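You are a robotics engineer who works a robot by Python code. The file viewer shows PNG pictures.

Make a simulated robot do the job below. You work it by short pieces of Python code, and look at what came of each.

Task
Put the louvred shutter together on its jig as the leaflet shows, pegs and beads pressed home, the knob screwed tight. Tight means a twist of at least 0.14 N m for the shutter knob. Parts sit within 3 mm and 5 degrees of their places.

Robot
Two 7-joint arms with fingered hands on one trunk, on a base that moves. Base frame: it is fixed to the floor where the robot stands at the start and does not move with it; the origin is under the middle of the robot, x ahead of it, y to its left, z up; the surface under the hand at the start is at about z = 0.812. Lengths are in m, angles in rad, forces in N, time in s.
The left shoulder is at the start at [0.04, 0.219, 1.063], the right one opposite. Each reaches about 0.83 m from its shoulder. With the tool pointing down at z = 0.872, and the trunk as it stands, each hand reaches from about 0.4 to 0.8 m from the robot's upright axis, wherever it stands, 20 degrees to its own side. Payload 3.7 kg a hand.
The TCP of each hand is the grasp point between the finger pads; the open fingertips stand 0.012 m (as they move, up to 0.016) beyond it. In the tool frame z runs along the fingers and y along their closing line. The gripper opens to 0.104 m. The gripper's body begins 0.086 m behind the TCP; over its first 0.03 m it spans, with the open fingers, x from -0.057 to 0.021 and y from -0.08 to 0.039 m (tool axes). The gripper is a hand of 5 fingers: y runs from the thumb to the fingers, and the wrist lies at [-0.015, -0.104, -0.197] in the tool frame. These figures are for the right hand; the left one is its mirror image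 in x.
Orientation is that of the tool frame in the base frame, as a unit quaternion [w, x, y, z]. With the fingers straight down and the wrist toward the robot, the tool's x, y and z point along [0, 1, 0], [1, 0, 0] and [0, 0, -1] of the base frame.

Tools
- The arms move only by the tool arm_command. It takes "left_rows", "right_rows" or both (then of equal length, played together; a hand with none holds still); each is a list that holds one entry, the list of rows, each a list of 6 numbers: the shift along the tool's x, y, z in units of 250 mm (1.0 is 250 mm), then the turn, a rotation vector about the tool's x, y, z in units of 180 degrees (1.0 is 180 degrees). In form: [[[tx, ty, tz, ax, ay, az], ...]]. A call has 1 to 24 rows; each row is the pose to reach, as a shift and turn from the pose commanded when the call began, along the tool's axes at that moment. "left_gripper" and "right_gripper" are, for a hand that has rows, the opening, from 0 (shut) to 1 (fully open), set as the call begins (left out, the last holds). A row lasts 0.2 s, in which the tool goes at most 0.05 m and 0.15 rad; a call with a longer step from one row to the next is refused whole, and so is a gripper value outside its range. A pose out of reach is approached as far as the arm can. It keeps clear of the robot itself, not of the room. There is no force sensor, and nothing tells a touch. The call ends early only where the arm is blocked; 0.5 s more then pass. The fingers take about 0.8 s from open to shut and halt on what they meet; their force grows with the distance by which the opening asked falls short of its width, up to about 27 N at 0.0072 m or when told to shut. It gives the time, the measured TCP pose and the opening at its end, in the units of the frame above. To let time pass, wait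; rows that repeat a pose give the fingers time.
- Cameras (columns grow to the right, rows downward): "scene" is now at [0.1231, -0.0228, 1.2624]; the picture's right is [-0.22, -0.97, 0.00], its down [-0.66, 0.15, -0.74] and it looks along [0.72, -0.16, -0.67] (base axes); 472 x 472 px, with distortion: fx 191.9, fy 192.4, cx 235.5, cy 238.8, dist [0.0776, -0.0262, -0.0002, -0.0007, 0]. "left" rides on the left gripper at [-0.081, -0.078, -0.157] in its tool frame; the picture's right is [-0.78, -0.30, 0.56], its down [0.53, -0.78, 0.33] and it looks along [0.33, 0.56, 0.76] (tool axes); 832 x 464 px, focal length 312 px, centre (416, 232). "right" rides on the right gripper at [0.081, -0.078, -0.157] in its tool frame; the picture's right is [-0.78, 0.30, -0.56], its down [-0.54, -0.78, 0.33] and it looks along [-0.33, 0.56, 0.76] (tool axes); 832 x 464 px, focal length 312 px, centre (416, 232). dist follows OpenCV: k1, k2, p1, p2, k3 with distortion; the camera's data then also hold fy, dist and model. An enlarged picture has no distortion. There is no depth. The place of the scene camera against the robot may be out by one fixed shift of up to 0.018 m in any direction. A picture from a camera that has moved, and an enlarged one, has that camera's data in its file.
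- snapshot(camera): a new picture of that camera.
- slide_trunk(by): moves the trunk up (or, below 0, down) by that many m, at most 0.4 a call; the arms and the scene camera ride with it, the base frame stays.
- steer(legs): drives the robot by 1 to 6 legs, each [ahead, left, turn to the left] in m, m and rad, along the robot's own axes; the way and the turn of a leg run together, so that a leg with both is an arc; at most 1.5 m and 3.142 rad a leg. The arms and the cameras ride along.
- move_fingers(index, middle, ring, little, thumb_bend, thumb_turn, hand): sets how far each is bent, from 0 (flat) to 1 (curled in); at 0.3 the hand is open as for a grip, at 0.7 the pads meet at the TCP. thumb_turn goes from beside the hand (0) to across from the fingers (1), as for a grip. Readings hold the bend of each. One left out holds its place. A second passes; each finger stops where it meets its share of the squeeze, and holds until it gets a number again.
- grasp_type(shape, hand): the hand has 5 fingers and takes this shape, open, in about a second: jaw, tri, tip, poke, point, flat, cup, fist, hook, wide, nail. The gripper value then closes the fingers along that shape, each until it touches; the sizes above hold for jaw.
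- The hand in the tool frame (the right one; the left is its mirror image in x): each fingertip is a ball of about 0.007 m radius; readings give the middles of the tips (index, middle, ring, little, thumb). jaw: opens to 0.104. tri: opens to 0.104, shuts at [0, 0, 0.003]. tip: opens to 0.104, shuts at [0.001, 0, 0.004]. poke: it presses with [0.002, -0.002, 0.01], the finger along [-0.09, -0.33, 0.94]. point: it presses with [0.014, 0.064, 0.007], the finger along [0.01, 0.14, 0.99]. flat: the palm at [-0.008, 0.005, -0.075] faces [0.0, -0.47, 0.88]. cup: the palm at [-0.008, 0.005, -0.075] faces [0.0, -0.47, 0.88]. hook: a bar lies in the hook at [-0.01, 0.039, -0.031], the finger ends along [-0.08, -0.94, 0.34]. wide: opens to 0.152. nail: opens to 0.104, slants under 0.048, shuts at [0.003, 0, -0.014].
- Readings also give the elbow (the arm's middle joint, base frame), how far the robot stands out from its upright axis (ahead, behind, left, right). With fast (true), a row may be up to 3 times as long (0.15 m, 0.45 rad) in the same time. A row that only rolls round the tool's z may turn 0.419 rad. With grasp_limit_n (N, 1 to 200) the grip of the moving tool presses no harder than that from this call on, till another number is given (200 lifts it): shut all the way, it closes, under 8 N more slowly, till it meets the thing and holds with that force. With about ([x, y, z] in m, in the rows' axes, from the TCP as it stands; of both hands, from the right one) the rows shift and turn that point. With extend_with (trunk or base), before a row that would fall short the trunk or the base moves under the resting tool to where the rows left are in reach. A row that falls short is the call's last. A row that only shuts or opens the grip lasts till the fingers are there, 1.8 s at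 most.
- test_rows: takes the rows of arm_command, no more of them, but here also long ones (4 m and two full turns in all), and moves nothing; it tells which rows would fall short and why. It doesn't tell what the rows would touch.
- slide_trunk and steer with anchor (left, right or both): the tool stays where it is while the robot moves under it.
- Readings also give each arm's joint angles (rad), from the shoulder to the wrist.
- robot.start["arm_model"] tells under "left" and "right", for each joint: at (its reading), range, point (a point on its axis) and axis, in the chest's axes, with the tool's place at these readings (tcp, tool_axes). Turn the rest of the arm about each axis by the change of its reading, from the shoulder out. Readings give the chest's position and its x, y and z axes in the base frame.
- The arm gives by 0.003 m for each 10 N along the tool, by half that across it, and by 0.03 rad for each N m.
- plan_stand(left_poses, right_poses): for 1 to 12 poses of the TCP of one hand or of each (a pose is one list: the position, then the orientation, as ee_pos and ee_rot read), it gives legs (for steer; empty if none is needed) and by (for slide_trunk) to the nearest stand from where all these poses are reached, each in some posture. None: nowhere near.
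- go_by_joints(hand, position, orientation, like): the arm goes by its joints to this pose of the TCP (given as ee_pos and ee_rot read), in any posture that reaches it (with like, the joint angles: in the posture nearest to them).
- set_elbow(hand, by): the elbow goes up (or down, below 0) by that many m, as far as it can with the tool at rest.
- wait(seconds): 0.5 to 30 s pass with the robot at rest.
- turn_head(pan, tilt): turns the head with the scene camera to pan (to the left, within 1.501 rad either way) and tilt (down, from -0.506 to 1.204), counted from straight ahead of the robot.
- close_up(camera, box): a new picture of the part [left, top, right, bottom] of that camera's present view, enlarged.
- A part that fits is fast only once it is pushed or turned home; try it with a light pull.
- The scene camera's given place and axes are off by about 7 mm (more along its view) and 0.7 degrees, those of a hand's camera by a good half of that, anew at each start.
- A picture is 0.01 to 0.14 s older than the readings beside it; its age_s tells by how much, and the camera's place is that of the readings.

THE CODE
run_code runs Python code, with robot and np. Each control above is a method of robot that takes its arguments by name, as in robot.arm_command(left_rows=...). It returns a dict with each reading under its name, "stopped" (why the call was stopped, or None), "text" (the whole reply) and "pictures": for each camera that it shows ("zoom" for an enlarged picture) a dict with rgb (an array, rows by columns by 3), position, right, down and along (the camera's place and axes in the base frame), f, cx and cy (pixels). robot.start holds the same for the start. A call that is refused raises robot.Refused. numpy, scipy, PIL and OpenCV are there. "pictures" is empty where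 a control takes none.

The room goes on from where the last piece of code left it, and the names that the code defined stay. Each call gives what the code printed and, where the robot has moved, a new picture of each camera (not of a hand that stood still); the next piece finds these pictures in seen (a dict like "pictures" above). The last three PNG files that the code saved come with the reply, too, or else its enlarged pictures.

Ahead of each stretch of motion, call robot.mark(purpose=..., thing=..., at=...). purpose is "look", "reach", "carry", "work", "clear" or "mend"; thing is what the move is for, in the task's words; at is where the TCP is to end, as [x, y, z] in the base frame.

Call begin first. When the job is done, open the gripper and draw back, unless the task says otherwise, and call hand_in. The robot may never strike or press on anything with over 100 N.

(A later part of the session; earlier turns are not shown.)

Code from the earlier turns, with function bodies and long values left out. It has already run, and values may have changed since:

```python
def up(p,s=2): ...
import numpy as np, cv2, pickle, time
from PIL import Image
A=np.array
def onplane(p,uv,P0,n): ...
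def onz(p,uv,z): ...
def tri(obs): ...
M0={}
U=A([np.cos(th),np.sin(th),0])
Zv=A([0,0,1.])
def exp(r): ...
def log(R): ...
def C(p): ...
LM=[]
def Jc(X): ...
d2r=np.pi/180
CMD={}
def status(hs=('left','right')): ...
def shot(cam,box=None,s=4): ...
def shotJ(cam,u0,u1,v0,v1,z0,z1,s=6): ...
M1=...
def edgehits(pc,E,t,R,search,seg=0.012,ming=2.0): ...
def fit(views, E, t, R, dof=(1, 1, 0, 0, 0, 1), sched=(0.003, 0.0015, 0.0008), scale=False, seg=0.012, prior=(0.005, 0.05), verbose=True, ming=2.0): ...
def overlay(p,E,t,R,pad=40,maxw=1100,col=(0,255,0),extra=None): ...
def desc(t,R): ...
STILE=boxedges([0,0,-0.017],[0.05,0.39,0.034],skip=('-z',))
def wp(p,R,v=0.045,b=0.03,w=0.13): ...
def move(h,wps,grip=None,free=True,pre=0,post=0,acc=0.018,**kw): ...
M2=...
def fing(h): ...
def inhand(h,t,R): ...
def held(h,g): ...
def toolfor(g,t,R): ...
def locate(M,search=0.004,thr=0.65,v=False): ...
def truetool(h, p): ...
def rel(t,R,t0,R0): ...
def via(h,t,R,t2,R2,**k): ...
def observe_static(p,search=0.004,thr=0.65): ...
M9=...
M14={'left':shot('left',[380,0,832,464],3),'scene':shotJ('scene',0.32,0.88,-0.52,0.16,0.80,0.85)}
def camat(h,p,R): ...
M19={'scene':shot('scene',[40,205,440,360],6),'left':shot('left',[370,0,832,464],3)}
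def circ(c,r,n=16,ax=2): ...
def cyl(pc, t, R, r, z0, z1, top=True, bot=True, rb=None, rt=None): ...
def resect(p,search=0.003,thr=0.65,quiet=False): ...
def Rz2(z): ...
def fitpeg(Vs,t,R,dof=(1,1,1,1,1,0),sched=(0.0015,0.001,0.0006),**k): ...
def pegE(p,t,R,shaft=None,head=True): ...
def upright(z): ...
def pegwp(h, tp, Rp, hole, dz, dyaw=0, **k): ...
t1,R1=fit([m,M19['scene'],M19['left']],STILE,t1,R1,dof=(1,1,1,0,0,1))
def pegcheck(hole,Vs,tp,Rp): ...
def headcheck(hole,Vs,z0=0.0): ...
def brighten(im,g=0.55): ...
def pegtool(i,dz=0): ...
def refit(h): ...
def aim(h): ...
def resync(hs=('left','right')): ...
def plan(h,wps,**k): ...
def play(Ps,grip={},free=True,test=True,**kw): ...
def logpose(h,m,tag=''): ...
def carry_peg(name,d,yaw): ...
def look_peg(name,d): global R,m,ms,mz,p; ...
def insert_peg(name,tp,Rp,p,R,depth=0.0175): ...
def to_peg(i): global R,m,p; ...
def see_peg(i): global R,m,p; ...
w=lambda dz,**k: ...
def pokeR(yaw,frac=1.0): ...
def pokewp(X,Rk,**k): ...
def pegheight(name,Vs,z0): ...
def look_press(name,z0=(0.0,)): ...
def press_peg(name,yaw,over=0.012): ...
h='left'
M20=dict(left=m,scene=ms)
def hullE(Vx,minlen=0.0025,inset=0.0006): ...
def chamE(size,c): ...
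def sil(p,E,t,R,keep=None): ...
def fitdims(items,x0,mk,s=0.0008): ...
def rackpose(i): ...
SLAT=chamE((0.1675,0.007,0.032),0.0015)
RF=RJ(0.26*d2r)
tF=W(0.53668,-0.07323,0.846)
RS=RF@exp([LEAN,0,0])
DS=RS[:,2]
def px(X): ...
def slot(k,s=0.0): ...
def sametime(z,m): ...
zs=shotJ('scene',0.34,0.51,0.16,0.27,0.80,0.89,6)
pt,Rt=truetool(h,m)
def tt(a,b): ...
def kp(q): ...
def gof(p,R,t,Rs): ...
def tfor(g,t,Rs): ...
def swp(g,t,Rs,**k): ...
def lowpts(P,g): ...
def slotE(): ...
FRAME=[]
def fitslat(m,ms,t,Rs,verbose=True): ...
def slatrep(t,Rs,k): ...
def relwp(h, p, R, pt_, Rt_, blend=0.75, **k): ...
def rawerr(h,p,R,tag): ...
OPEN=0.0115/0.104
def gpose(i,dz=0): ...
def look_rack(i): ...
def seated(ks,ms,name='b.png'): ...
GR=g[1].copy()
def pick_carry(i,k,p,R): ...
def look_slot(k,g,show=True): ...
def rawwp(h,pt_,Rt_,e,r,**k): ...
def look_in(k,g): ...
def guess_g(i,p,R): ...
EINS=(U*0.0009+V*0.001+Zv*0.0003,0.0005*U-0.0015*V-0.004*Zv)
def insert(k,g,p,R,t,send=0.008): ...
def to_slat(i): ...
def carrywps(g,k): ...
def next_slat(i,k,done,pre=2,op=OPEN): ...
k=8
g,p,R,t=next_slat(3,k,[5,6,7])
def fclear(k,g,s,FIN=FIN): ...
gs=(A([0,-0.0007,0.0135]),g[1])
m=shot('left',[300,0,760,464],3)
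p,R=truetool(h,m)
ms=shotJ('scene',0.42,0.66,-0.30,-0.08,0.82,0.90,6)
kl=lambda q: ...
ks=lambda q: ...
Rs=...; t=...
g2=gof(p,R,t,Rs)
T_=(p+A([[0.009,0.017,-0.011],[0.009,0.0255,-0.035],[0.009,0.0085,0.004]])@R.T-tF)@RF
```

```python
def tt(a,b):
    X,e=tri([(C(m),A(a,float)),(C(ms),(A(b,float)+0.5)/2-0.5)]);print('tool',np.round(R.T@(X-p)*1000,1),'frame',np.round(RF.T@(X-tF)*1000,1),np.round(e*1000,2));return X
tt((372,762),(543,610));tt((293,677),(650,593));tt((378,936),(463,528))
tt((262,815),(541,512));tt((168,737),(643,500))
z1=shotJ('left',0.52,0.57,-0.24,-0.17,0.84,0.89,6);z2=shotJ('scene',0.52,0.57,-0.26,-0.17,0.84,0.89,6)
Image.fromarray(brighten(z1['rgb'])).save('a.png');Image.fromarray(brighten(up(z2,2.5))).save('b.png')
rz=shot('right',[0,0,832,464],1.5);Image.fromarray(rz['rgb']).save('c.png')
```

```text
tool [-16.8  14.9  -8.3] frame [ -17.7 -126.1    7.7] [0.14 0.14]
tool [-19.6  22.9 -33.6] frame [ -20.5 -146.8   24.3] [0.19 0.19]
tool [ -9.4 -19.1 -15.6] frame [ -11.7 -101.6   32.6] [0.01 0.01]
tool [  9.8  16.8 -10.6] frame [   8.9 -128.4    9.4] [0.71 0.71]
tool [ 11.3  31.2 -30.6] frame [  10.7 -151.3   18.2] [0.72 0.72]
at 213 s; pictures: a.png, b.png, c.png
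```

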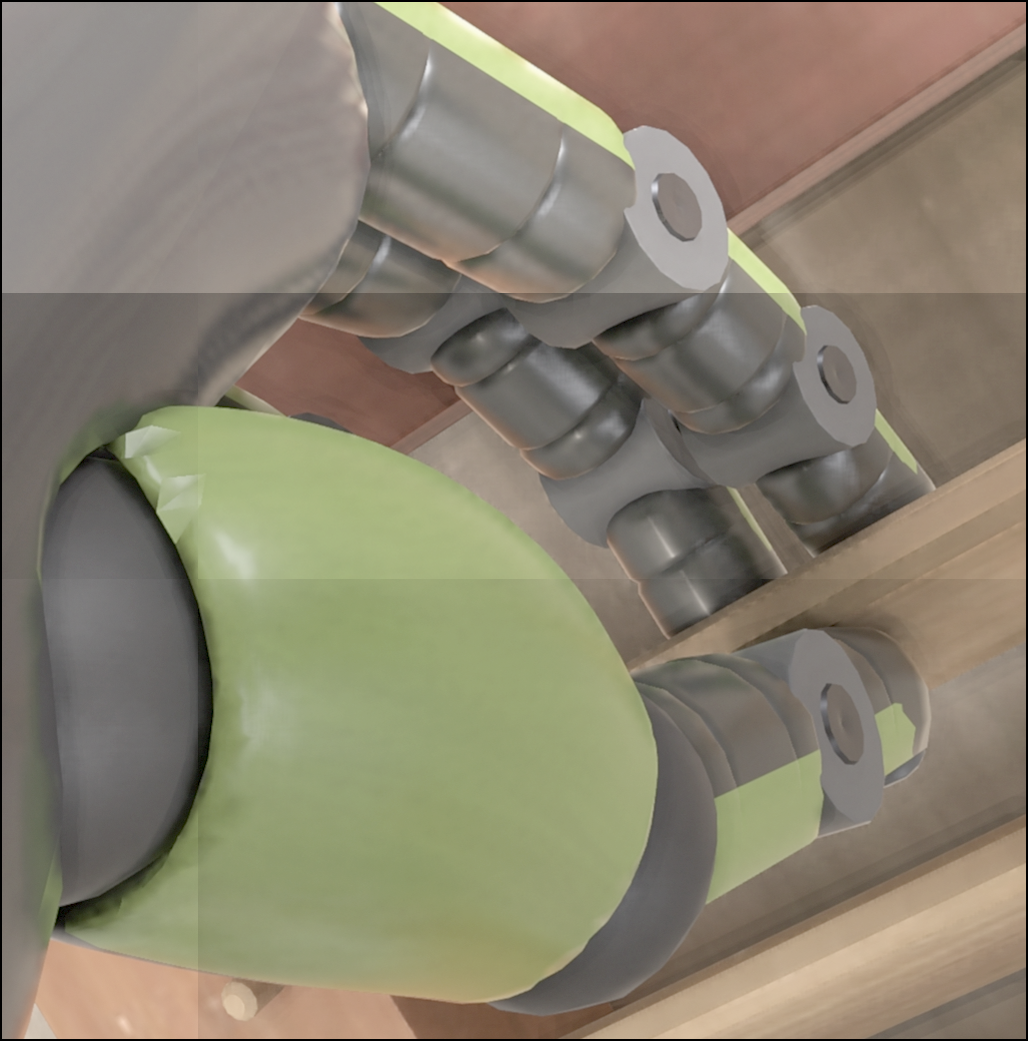

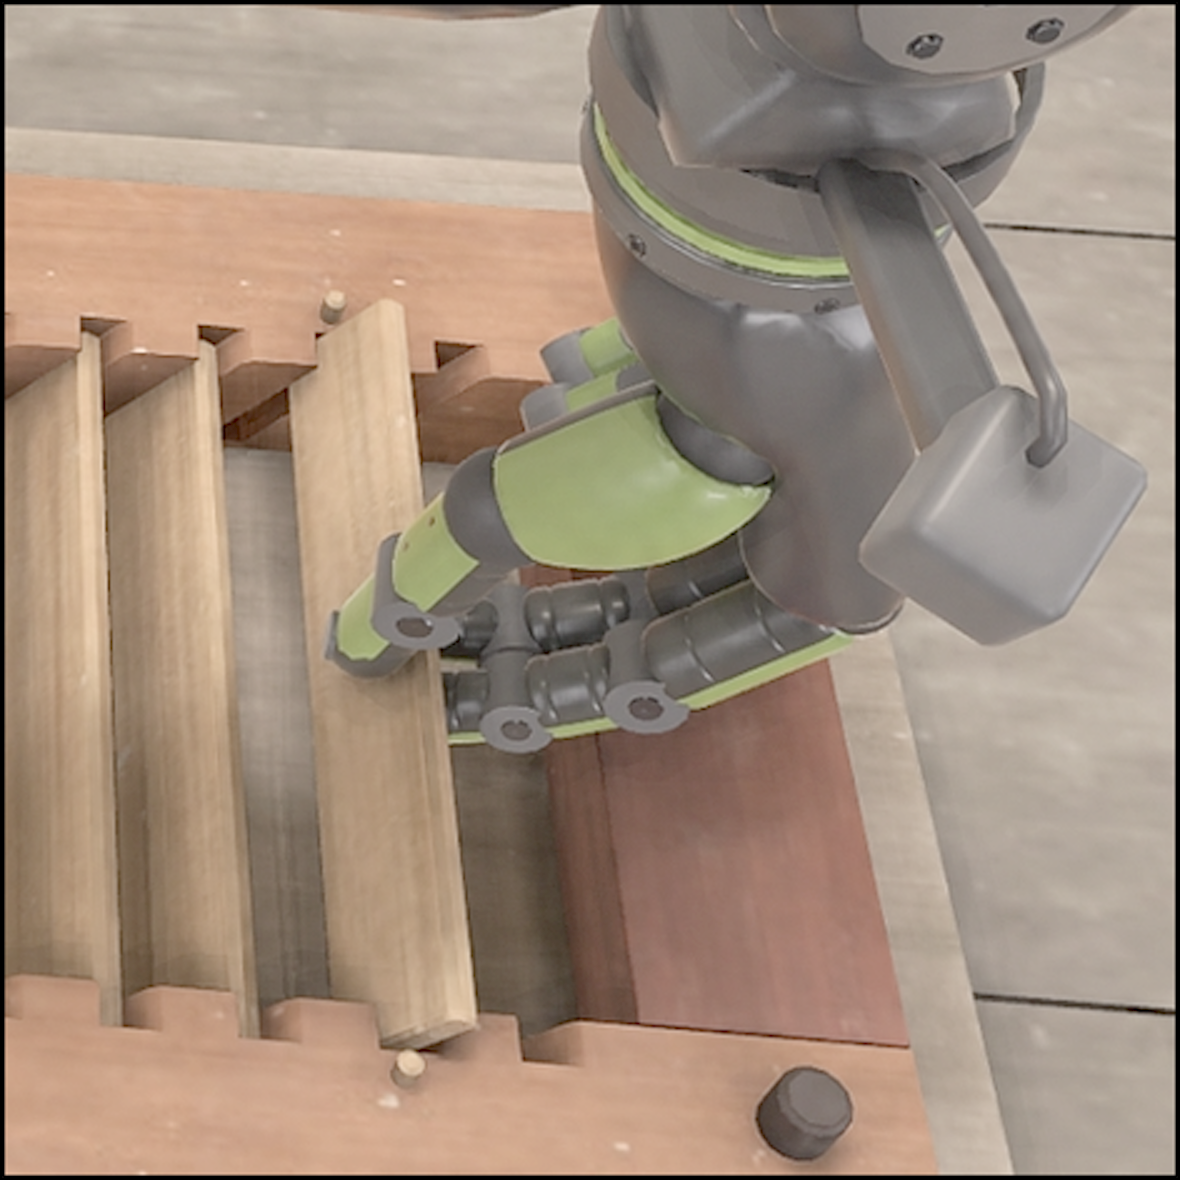

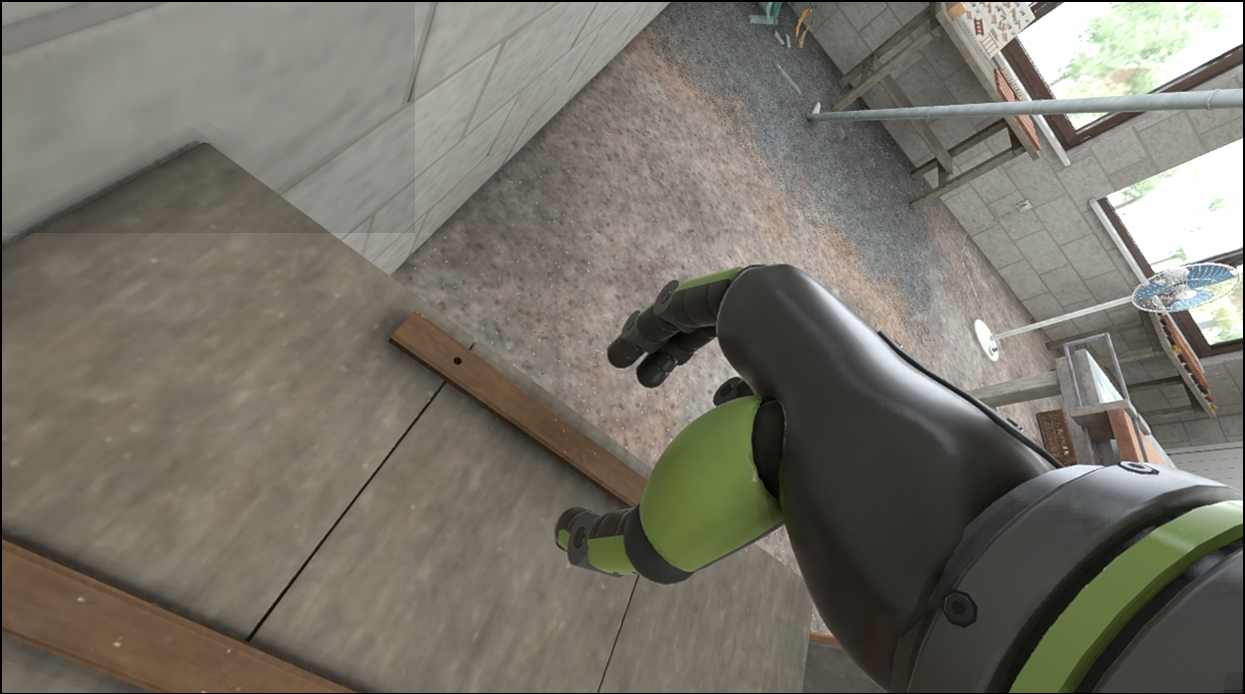

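```python
robot.mark(purpose='clear',thing='slat',at=[float(x) for x in aim(h)[0]+DS*0.012])
pa,Ra=aim(h)
move(h,[wp(pa+DS*0.010,Ra,v=0.006)],grip=OPEN,pre=1,free=False);fing(h)
m=shot('left',[300,0,760,464],2.5);resect(m);p,R=logpose('left',m)
ms=shotJ('scene',0.42,0.66,-0.30,-0.08,0.82,0.90,6);resect(ms)
t,Rs=slot(8,-0.0015)
Image.fromarray(overlay(m,sil(m,SLAT,t,Rs),t,Rs,pad=200)).save('a.png');Image.fromarray(overlay(ms,sil(ms,SLAT,t,Rs),t,Rs,pad=200)).save('b.png')
```

```text
left rows 3 read-aim mm [-0.   2.2  0.4] mrad [-1.6 -0.8 -1.2]
   w 0.0112 bend [0.66, 0.69, 1.0, 1.0, 0.66, 1.0] tips [[-9.3, 11.5, 4.4], [10.2, 10.5, 2.1], [25.0, -4.4, -67.0], [37.2, -4.8, -69.8], [0.4, -14.6, 3.0]]
left resect n 12 corr [ 0.32  0.53 -0.63] [-1.2  0.3 -0.4] med 0.57
true [ 536.  -184.6  858.4] [-87.08  33.83   2.29] true-aim [ 0.3  2.7 -0.3] [-6.1 -0.6 -0.7]
scene resect n 16 corr [-0.18  0.64  0.28] [-0.2  0.1 -0.8] med 0.26
at 215 s; pictures: scene, left, a.png, b.png
```

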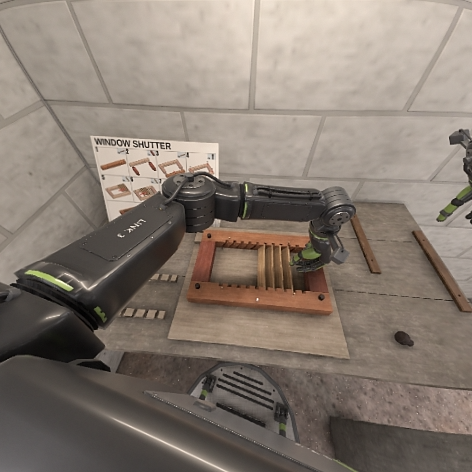

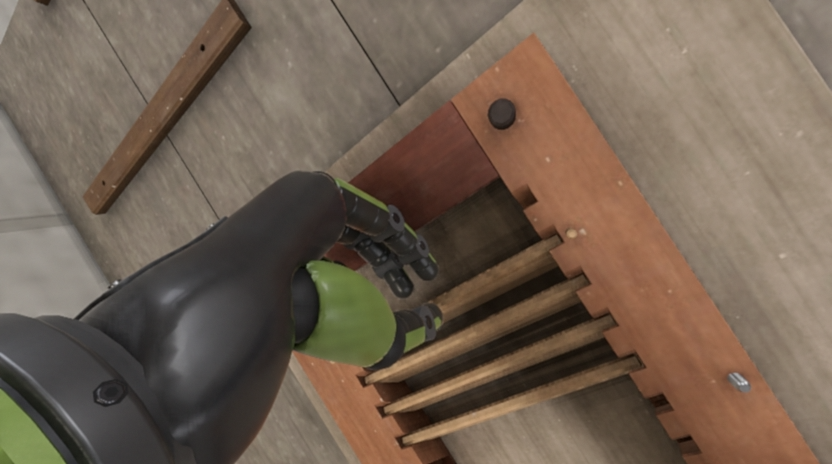

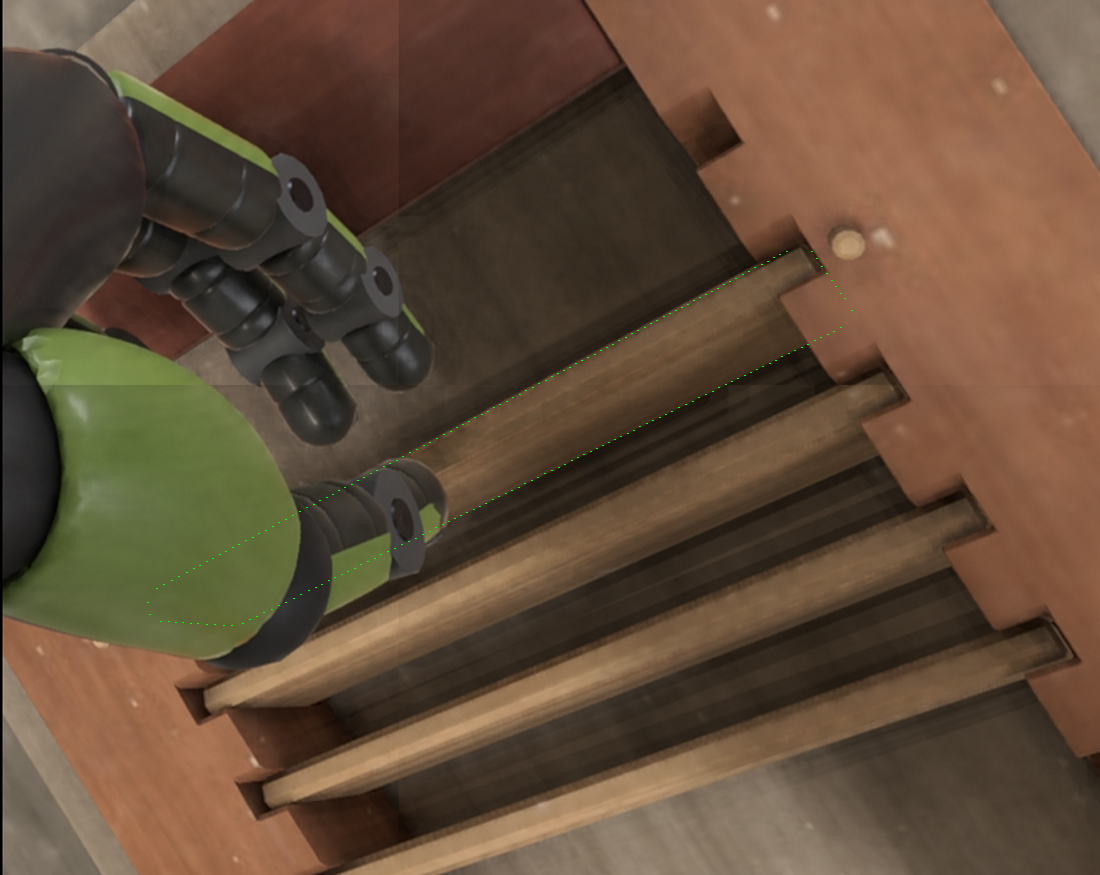

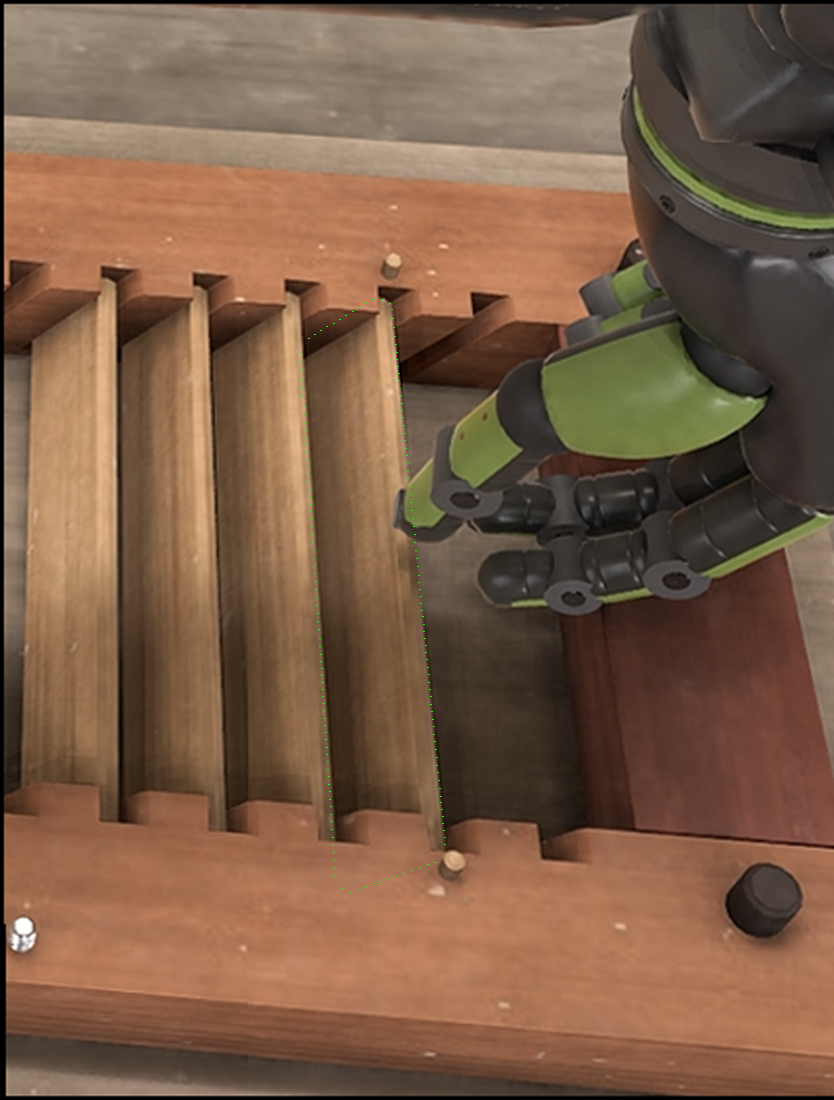

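```python
def to_slat(i):
    pa,Ra=aim('left');pg,Rg=gpose(i);d=max(0.022,(0.889-pa[2])/DS[2])
    return [wp(pa+DS*d,Ra,b=0.024,v=0.03),wp(A([pg[0],pg[1],0.886]),Rg,b=0.026),wp(pg+[0,0,0.021],Rg,v=0.018)]
i=4
robot.mark(purpose='reach',thing='slat',at=[float(x) for x in gpose(i)[0]])
move('left',to_slat(i),free=False);fing(h)
from collections import Counter
print(Counter((l['tag'],l['live']) for l in LM))
ZF=[l for l in LM if l['tag']=='zframe' and l['live']]
for l in ZF: l['live']=False
ms=shotJ('scene',0.30,0.72,-0.36,0.16,0.80,0.85,6);resect(ms)
a,b=fit([ms],FRAME,tF,RF,dof=(1,1,0,0,0,1),sched=(0.0015,0.0006));print(np.round(RF.T@(a-tF)*1000,2),np.round(log(RF.T@b)*1000,1))
seated([5,6,7,8],ms)
m,p,R=look_rack(i)
```

```text
left rows 16 read-aim mm [ 0.5  0.3 -2.3] mrad [2.  0.2 4.4]
   w 0.0107 bend [0.66, 0.65, 0.95, 0.96, 0.66, 1.0] tips [[-9.3, 11.5, 4.4], [9.3, 12.7, 3.5], [25.3, -7.2, -56.4], [35.1, -7.6, -61.4], [0.4, -14.6, 3.0]]
Counter({('ztab', True): 230, ('zjig', True): 80, ('leaf', True): 71, ('zjig', False): 70, ('zframe', True): 68, ('zstile', False): 47, ('railB', False): 6, ('zhold', True): 3})
scene resect n 125 corr [ 0.06 -0.33  0.18] [0.3 0.2 0.2] med 0.21
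fit n [140] inl 0.93 mad 0.088 sd [0.02 0.05 0.21] 
[-0.01 -0.57  0.  ] [0.  0.  0.1]
left resect n 4 corr [-0.06  0.65 -0.86] [ 0.6 -0.1 -0.3] med 0.16
true [425.1 321.8 851.8] [-89.58   0.09  -0.02] true-aim [ 0.4  0.9 -3.2] [1.7 0.3 3. ]
pick4 true-CMD [ 2.2  1.4 -3.4] [ 2.6 -1.1  1.8]
slat in tool [-0.4  1.  13.8]
at 220 s; pictures: scene, left, b.png
```

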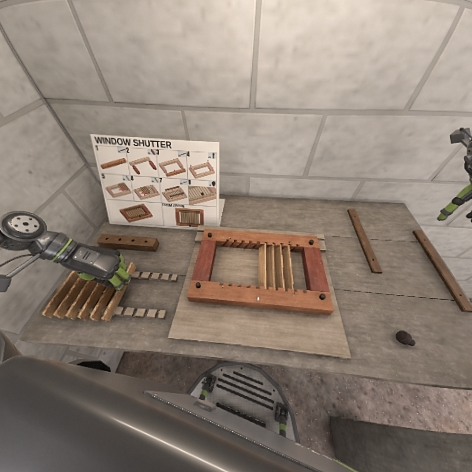

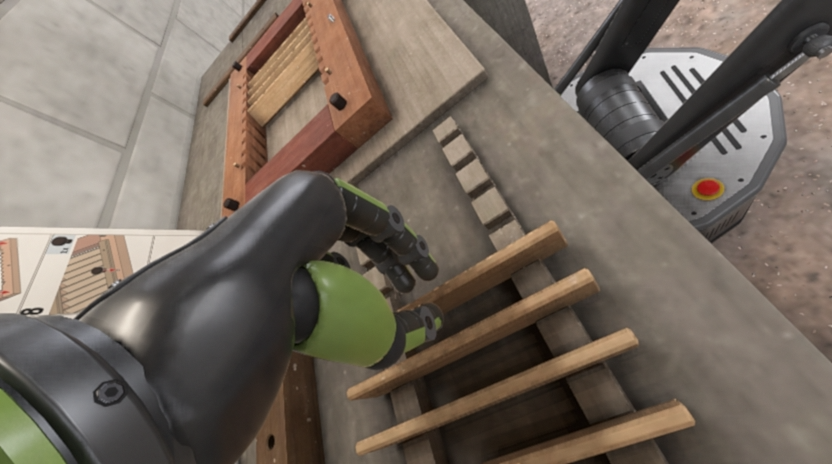

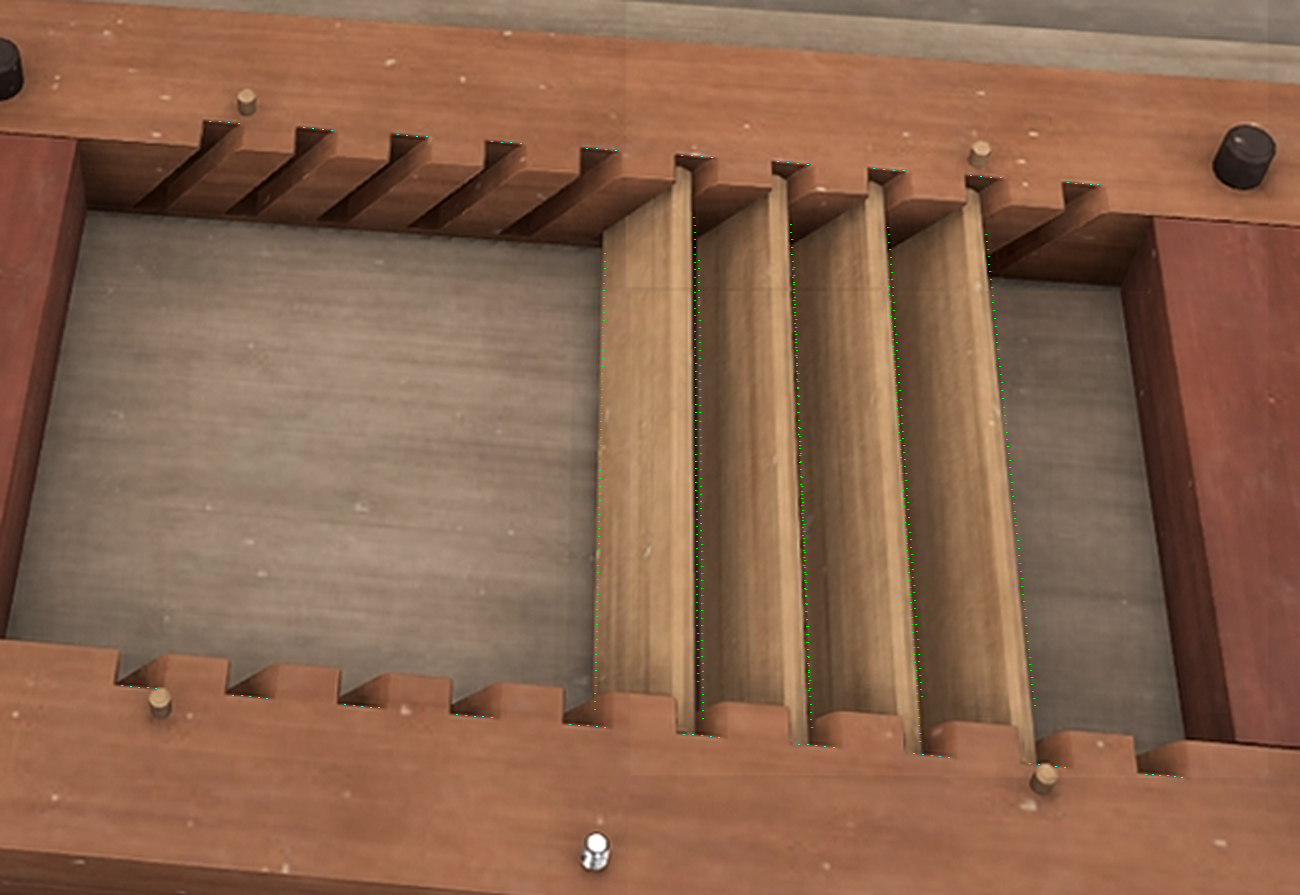

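```python
msnow=ms
for nm,pp in dict(M20=M20['scene'],now=msnow,M20l=M20['left']).items():
    resect(pp);a,b=fit([pp],FRAME,tF,RF,dof=(1,1,0,0,0,1),sched=(0.0015,0.0006));print(nm,np.round(RF.T@(a-tF)*1000,2),np.round(log(RF.T@b)*1000,1))
for nm,M in dict(M0=M0,M1=M1,M2=M2,M9=M9,M14=M14,M19=M19).items():
    try:
        a,b=fit([M['scene']],STILE,t1,R1,dof=(1,1,0,0,0,1),sched=(0.003,0.0015,0.0006),verbose=False);print(nm,desc(a,b))
    except Exception as e: print(nm,e)
a,b=fit([msnow],STILE,t1,R1,dof=(1,1,0,0,0,1),sched=(0.003,0.0015,0.0006),verbose=False);print('now',desc(a,b))
pc=C(zs)
for x_ in(0.0,0.002,0.004):
    X=onplane(pc,(A([750.,408])+0.5)/2-0.5,pt+Rt@A([x_,0,0]),Rt[:,0]);print(np.round(Rt.T@(X-pt)*1000,1))
```

```text
scene resect n 101 corr [ 0.1  -0.26  0.04] [ 0.2  0.3 -0.1] med 0.15
fit n [143] inl 0.90 mad 0.099 sd [0.02 0.05 0.21] 
M20 [-0.    0.04  0.  ] [ 0.   0.  -0.1]
scene resect n 124 corr [ 0.05 -0.34  0.18] [0.3 0.2 0.2] med 0.20
fit n [141] inl 0.92 mad 0.086 sd [0.02 0.05 0.21] 
now [-0.01 -0.56  0.  ] [0.  0.  0.2]
left resect n 62 corr [-0.42 -0.09  0.  ] [ 1.  -0.5 -1.2] med 0.19
fit n [82] inl 0.85 mad 0.064 sd [0.03 0.16 0.24] 
M20l [-0.08  0.08  0.  ] [ 0.   0.  -0.6]
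M0 (array([636.29, -72.92, 845.98]), array([0.24, 0.  , 0.  ]))
M1 (array([636.39, -72.79, 845.98]), array([0.25, 0.  , 0.  ]))
M2 (array([636.34, -72.92, 845.98]), array([0.26, 0.  , 0.  ]))
M9 (array([636.66, -72.99, 845.98]), array([0.36, 0.  , 0.  ]))
M14 (array([636.88, -72.88, 845.98]), array([0.21, 0.  , 0.  ]))
M19 (array([637.02, -72.8 , 845.98]), array([0.23, 0.  , 0.  ]))
now (array([636.98, -73.29, 845.98]), array([0.25, 0.  , 0.  ]))
[ -0.   39.5 -31.3]
[  2.   37.7 -26.8]
[  4.   35.9 -22.3]
at 220 s; pictures: none, as the robot has not moved
```

```python
tF=tF+RF@A([0,-0.00058,0])
for l in ZF: l['live']=False
pg,Rg=gpose(4)
move('left',[wp(pg+Zv*0.0022+U*0.0005,Rg,v=0.008)],free=False,acc=0.008)
m,p,R=look_rack(4)
t,Rr=rackpose(4)
ex=[]
for j in(4,5,6):
    t,Rr=rackpose(j);Es=[e for e in sil(m,SLAT,t,Rr,kp) if e[0][0]<0 or j>4]
    t2,R2=fit([m],[Es],t,Rr,dof=(1,1,1,0,0,0),sched=(0.0015,0.0008),verbose=False);print(j,np.round(Jc(t2-t)*1000,1))
t,Rr=rackpose(4);Image.fromarray(overlay(m,sil(m,SLAT,t,Rr),t,Rr,pad=150)).save('a.png')
```

```text
left rows 3 read-aim mm [ 0.3 -0.9  0. ] mrad [1.8 2.2 4.4]
left resect n 4 corr [-0.18 -0.   -0.04] [ 0.1 -0.  -0.2] med 0.10
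true [425.3 320.  836.2] [-89.59   0.14  -0.15] true-aim [ 0.1 -0.9 -0. ] [2.5 2.5 2.8]
pick4 true-CMD [ 2.  -0.4 -0.3] [3.4 1.2 1.6]
slat in tool [-0.6 -0.9 -1.8]
4 [ 1.1 -0.7 -1.7]
5 [ 0.2  0.1 -0. ]
6 [0.1 0.1 0.3]
at 221 s; pictures: scene, left, a.png
```

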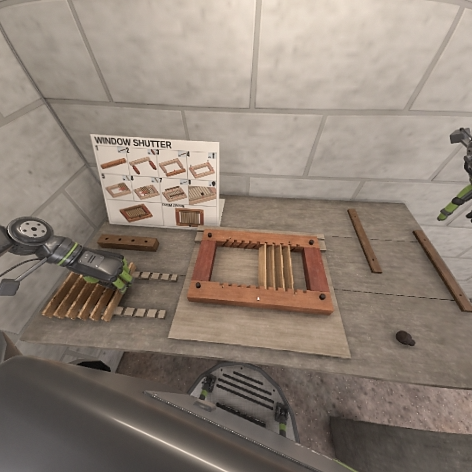

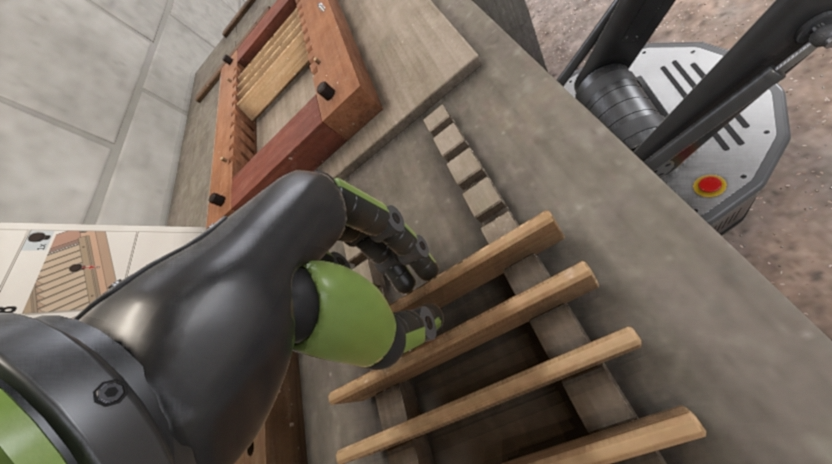

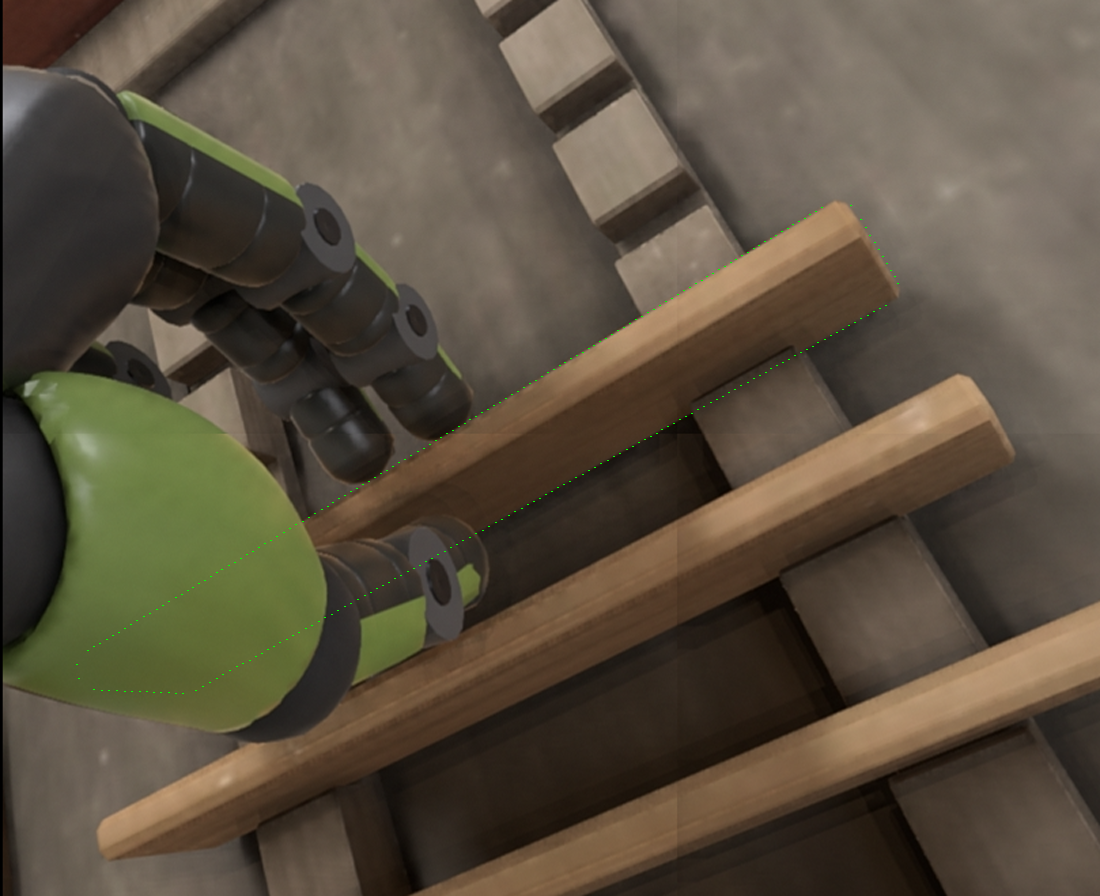

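```python
GR=GR@exp(A([0.7,0,-0.8])*d2r*0)  # unchanged
k=9;g=pick_carry(4,k,p,R);g,p,R,t=look_slot(k,g);status(['left'])
```

```text
left rows 1 read-aim mm [ 0.3 -1.2  0.2] mrad [2.  0.2 4.4]
   w 0.0047 bend [0.69, 0.69, 0.99, 1.0, 0.68, 1.0] tips [[-7.6, 7.7, 3.5], [8.5, 8.5, 3.7], [25.1, -7.1, -60.9], [36.0, -6.9, -66.4], [-0.4, -9.0, 2.6]]
left rows 17 read-aim mm [ 2.3  1.3 -0.3] mrad [-2.6 -1.   4.1]
left resect n 5 corr [-0.54 -0.94 -0.36] [-0.3 -0.1 -0.4] med 0.31
true [ 540.3 -227.3  881.2] [-89.09  32.64  -0.16] true-aim [ 1.8  0.4 -0.6] [-4.5  0.3  3.2]
pre9 true-CMD [ 2.9  0.7 -1.2] [-3.6 -1.1  2. ]
scene resect n 10 corr [ 0.03 -0.17 -0.1 ] [-0.   0.1 -0. ] med 0.41
fit n [12, 32] inl 0.84 mad 0.056 sd [0.07 0.13 0.09 4.52 1.41 1.76] 
slot 9 centre (len,norm,s) [ 3.02  0.27 48.48] turn deg [-0.59 -1.01  1.08] low ends [ 3.33 -1.47 47.02] [ 3.27  1.69 49.95]
in hand [ 0.21 -1.09 14.22] guess [-1.1  -0.7  13.47] [ 1.76  1.55 -0.52]
t 226.3 base [ 0.0967 -0.0399] -0.208 chest z 1.1777
left [ 0.5409 -0.2264  0.8816] [-88.99  32.75  -0.07] w 0.0024 q [ 1.414 -0.147 -1.576  0.988  1.447 -1.424 -0.206] sw -5 elb [0.472 0.035 1.13 ] clr [0.446 0.502 0.276]
at 226 s; pictures: scene, left, a.png
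```

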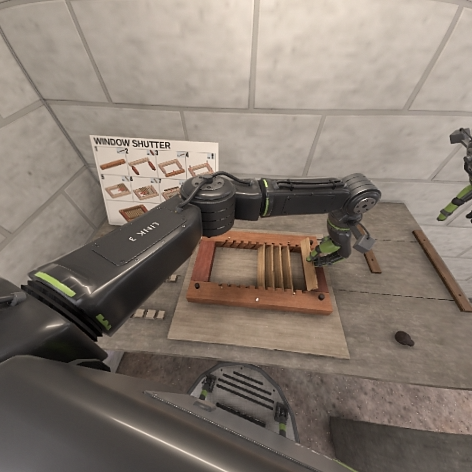

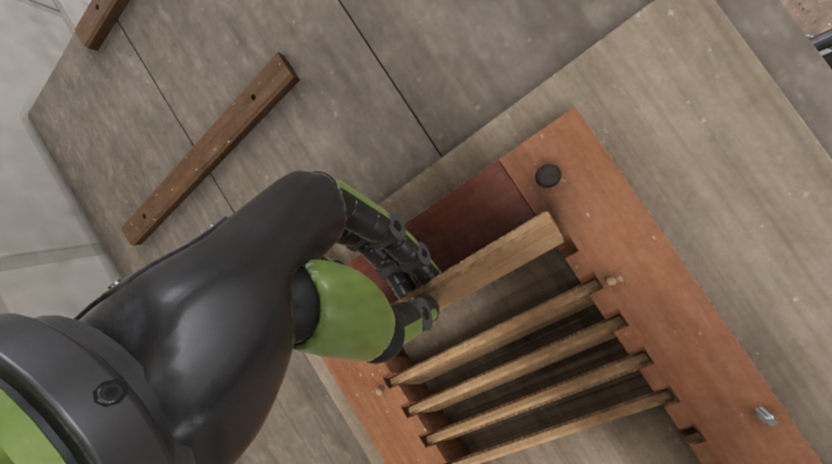

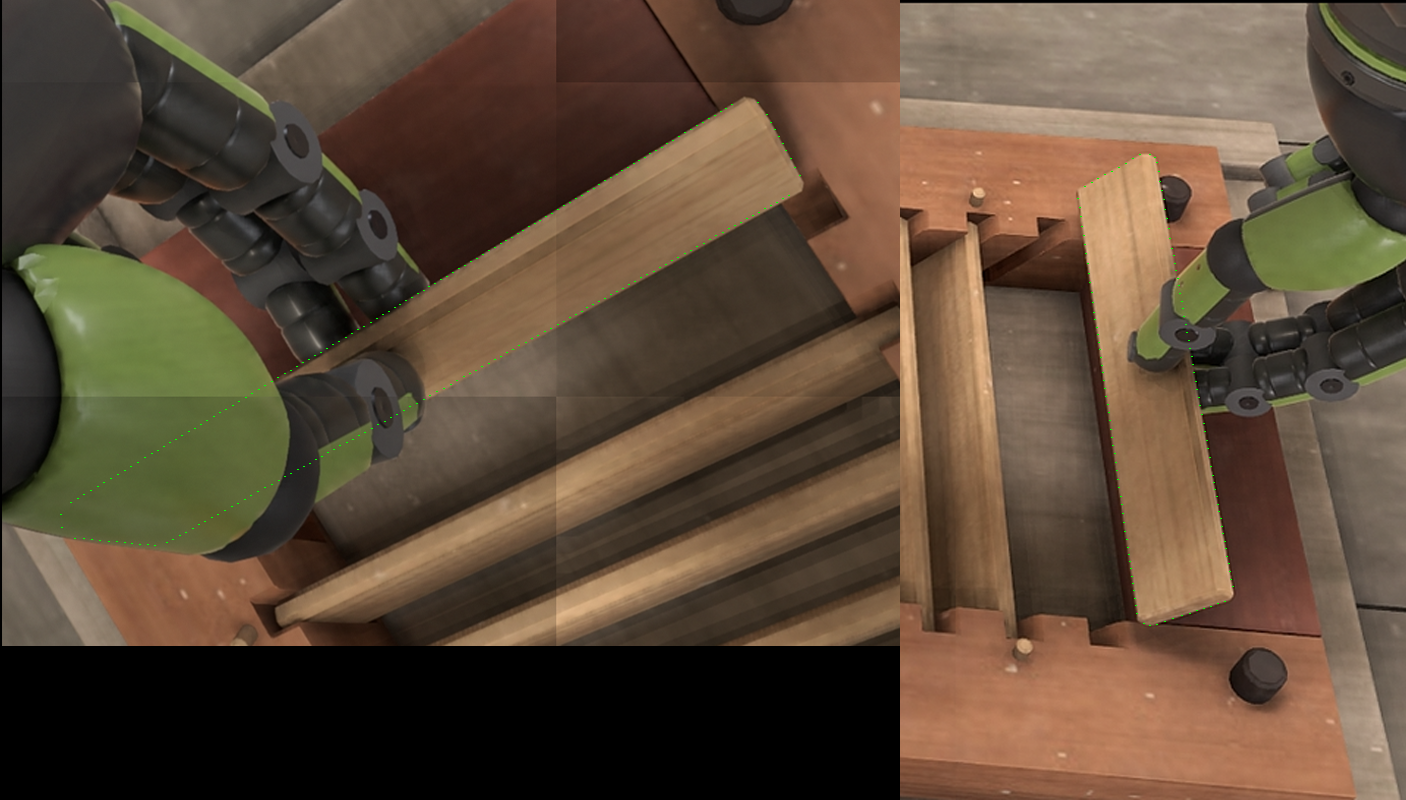

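```python
m=shot('left',[0,0,832,464],3);resect(m);p,R=logpose('left',m)
ms=shotJ('scene',0.33,0.72,-0.42,0.05,0.82,0.90,6);resect(ms)
for v_ in(m,ms):
    a,b=fit([v_],FRAME,tF,RF,dof=(1,1,0,0,0,1),sched=(0.0012,0.0006));print(np.round(RF.T@(a-tF)*1000,2),np.round(log(RF.T@b)*1000,1))
t,Rs=fitslat(m,ms,t,RS);slatrep(t,Rs,k);g=gof(p,R,t,Rs);print(np.round(g[0]*1000,2),np.round(log(g[1]@exp([np.pi,0,0]))/d2r,2))
FINC=A([[0,8.5,3.7,7.5],[0,19,-9,9],[0,35,-28,10.5],[0,30,-75,12]])/1000
print([(int(round(s*1000)),)+tuple(np.round(fclear(9,g,s,FINC),1).tolist()) for s in np.arange(0.022,0.032,0.001)])
g8=(A([0.002,-0.0008,0.0108]),g[1]);tF8=tF;print('k8',[(int(round(s*1000)),)+tuple(np.round(fclear(8,g8,s,FINC),1).tolist()) for s in np.arange(0.016,0.028,0.002)])
RAILE=[(A([-0.07,y,0]),A([0.07,y,0]),None,None) for y in(-0.145,-0.195,0.145,0.195)]
for e in RAILE:
    hs=edgehits(C(ms),[e],tF,RF,0.002,0.012,3.0)
    print(e[0][1],np.round([ (RF.T@(onz(C(ms),uv,0.846)-tF))[1]*1000 for Xm,uv,nn,sc in hs],1))
```

```text
left resect n 75 corr [-0.61 -1.05 -0.51] [-0.2 -0.1 -1.1] med 0.38
true [ 540.3 -227.4  881.1] [-89.13  32.65  -0.16] true-aim [ 1.7  0.3 -0.8] [-4.4  0.3  2.4]
scene resect n 119 corr [ 0.05 -0.5   0.13] [0.3 0.3 0.2] med 0.23
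fit n [52] inl 1.00 mad 0.042 sd [0.04 0.09 0.43] 
[ 0.06 -0.08  0.  ] [0. 0. 0.]
fit n [123] inl 0.89 mad 0.092 sd [0.03 0.06 0.25] 
[-0.05  0.06  0.  ] [0.  0.  0.5]
fit n [11, 30] inl 0.88 mad 0.075 sd [0.09 0.13 0.1  5.01 1.49 1.63] 
slot 9 centre (len,norm,s) [ 2.96  0.38 48.7 ] turn deg [-0.4  -1.02  1.12] low ends [ 3.28 -1.37 47.22] [ 3.22  1.91 50.19]
[ 0.21 -1.36 13.93] [ 1.95  1.54 -0.59]
[(22, -2.2, 0.0), (23, -1.4, 0.0), (24, -0.7, 0.0), (25, 0.2, 0.0), (26, 1.0, 0.0), (27, 1.8, 0.0), (28, 2.6, 0.0), (29, 3.4, 0.0), (30, 4.3, 0.0), (31, 5.1, 0.0), (32, 5.9, 0.0)]
k8 [(16, -2.2, 16.0), (18, -0.8, 15.0), (20, 0.5, 15.0), (22, 1.8, 14.0), (24, 3.2, 14.0), (26, 4.5, 13.0)]
-0.145 [-144.8 -147.  -147.1 -144.4 -145.1]
-0.195 [-195.1 -195.1 -195.1 -195.1 -195.  -195.1 -195.  -194.9 -196.  -195.1 -195.1]
0.145 [145.4 145.5 145.5 145.5 145.5 145.5 145.5 145.6 145.5 145.5 145.5 145.5]
0.195 []
at 226 s; pictures: 1383_zoom.png, 1384_zoom.png, 1385_zoom.png
```

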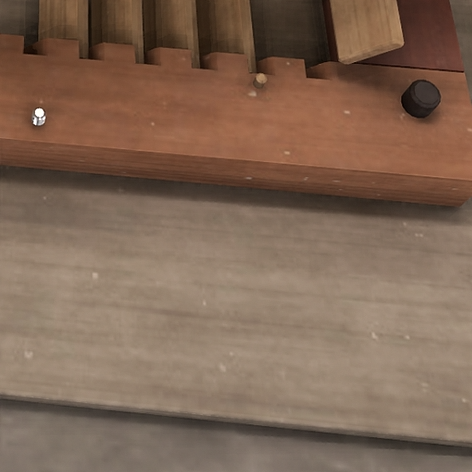

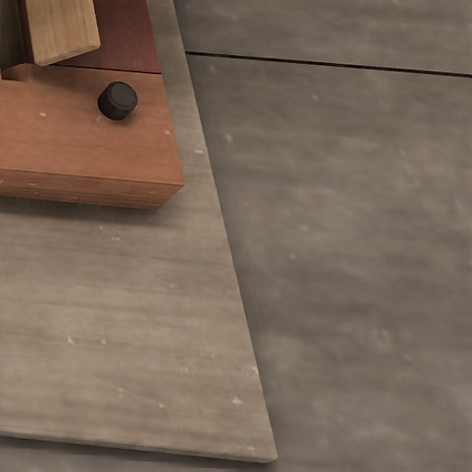

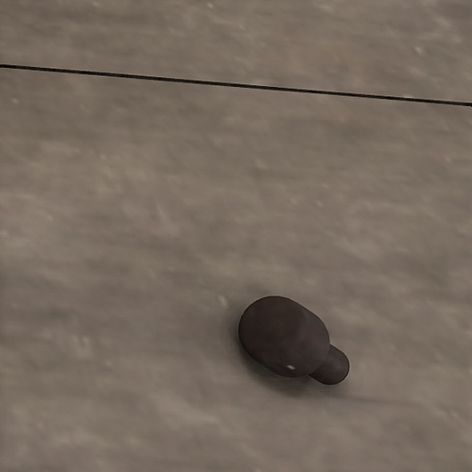

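```python
def insert(k,g,p,R,t,send=0.008):
    s0=(t-slot(k)[0])@DS;e0=p-CMD['left'][0];r0=log(R@CMD['left'][1].T);b=0.15
    e,r=b*e0+(1-b)*EINS[0],b*r0+(1-b)*EINS[1]
    wps=[rawwp('left',*tfor(g,*slot(k,min(s0-0.001,0.0415))),e,r,v=0.004,b=0.001),rawwp('left',*tfor(g,*slot(k,0.031)),e,r,v=0.004,b=0.002),rawwp('left',*tfor(g,*slot(k,send)),e,r,v=0.009 if send<0.02 else 0.004)]
    return move('left',wps,free=False,acc=0.006)
def look_in(k,g):
    m=shot('left',[200,0,832,464],2.5);resect(m);p,R=logpose('left',m);rawerr('left',p,R,'ins%d'%k);fing('left')
    v_=Jc(slot(k)[0])[1]
    ms=shotJ('scene',0.36,0.70,v_-0.17,v_+0.13,0.82,0.90,6);resect(ms)
    t,Rs=p+R@g[0],R@g[1];slatrep(t,Rs,k)
    kl=lambda q:-0.072<q[0]<-0.02 or (q[0]<-0.02 and q[2]>0.008);ks=lambda q:abs(q[0])<0.07 or q[2]>0.008
    for sched in((0.002,0.0012),(0.001,0.0006)):
        t,Rs=fit([m,ms],[sil(m,SLAT,t,Rs,kl),sil(ms,SLAT,t,Rs,ks)],t,Rs,dof=(1,1,1,1,1,1),sched=sched,prior=(0.001,0.02),ming=3,verbose=False)
    slatrep(t,Rs,k)
    a=overlay(m,sil(m,SLAT,t,Rs),t,Rs,pad=100,maxw=900);b=overlay(ms,sil(ms,SLAT,t,Rs),t,Rs,pad=120,maxw=800)
    H_=max(a.shape[0],b.shape[0]);Image.fromarray(np.hstack([np.pad(x,((0,H_-x.shape[0]),(0,0),(0,0))) for x in(a,b)])).save('a.png')
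    return p,R
insert(k,g,p,R,t,send=0.0262);p,R=look_in(k,g)
```

```text
left rows 7 read-aim mm [ 1.1 -1.2  2.2] mrad [-0.  -3.2  3.9]
left resect n 11 corr [-1.02 -0.69  0.27] [-0.1 -0.1 -0.1] med 0.21
true [ 537.5 -217.4  864.3] [-89.95  33.04  -1.73] true-aim [ 0.1 -1.9  2.5] [-1.1 -2.8  4.3]
ins9 true-CMD [ 1.2 -1.6  1.9] [-0.2 -4.2  3.1]
   w 0.0025 bend [0.69, 0.7, 1.0, 1.0, 0.68, 1.0] tips [[-9.4, 7.8, 3.6], [8.5, 8.5, 3.7], [25.0, -4.9, -64.8], [36.9, -5.9, -70.3], [0.4, -8.6, 2.9]]
scene resect n 51 corr [-0.14 -0.26 -0.06] [-0.1  0.1  0.4] med 0.20
slot 9 centre (len,norm,s) [ 0.02 -0.98 29.19] turn deg [-0.01  0.08  0.38] low ends [ 0.   -1.54 29.3 ] [ 0.   -0.42 29.08]
slot 9 centre (len,norm,s) [ 0.06 -0.9  29.43] turn deg [ 1.83  4.57 -0.09] low ends [-0.95 -0.36 36.16] [-1.48 -0.41 22.82]
at 228 s; pictures: scene, left, a.png
```

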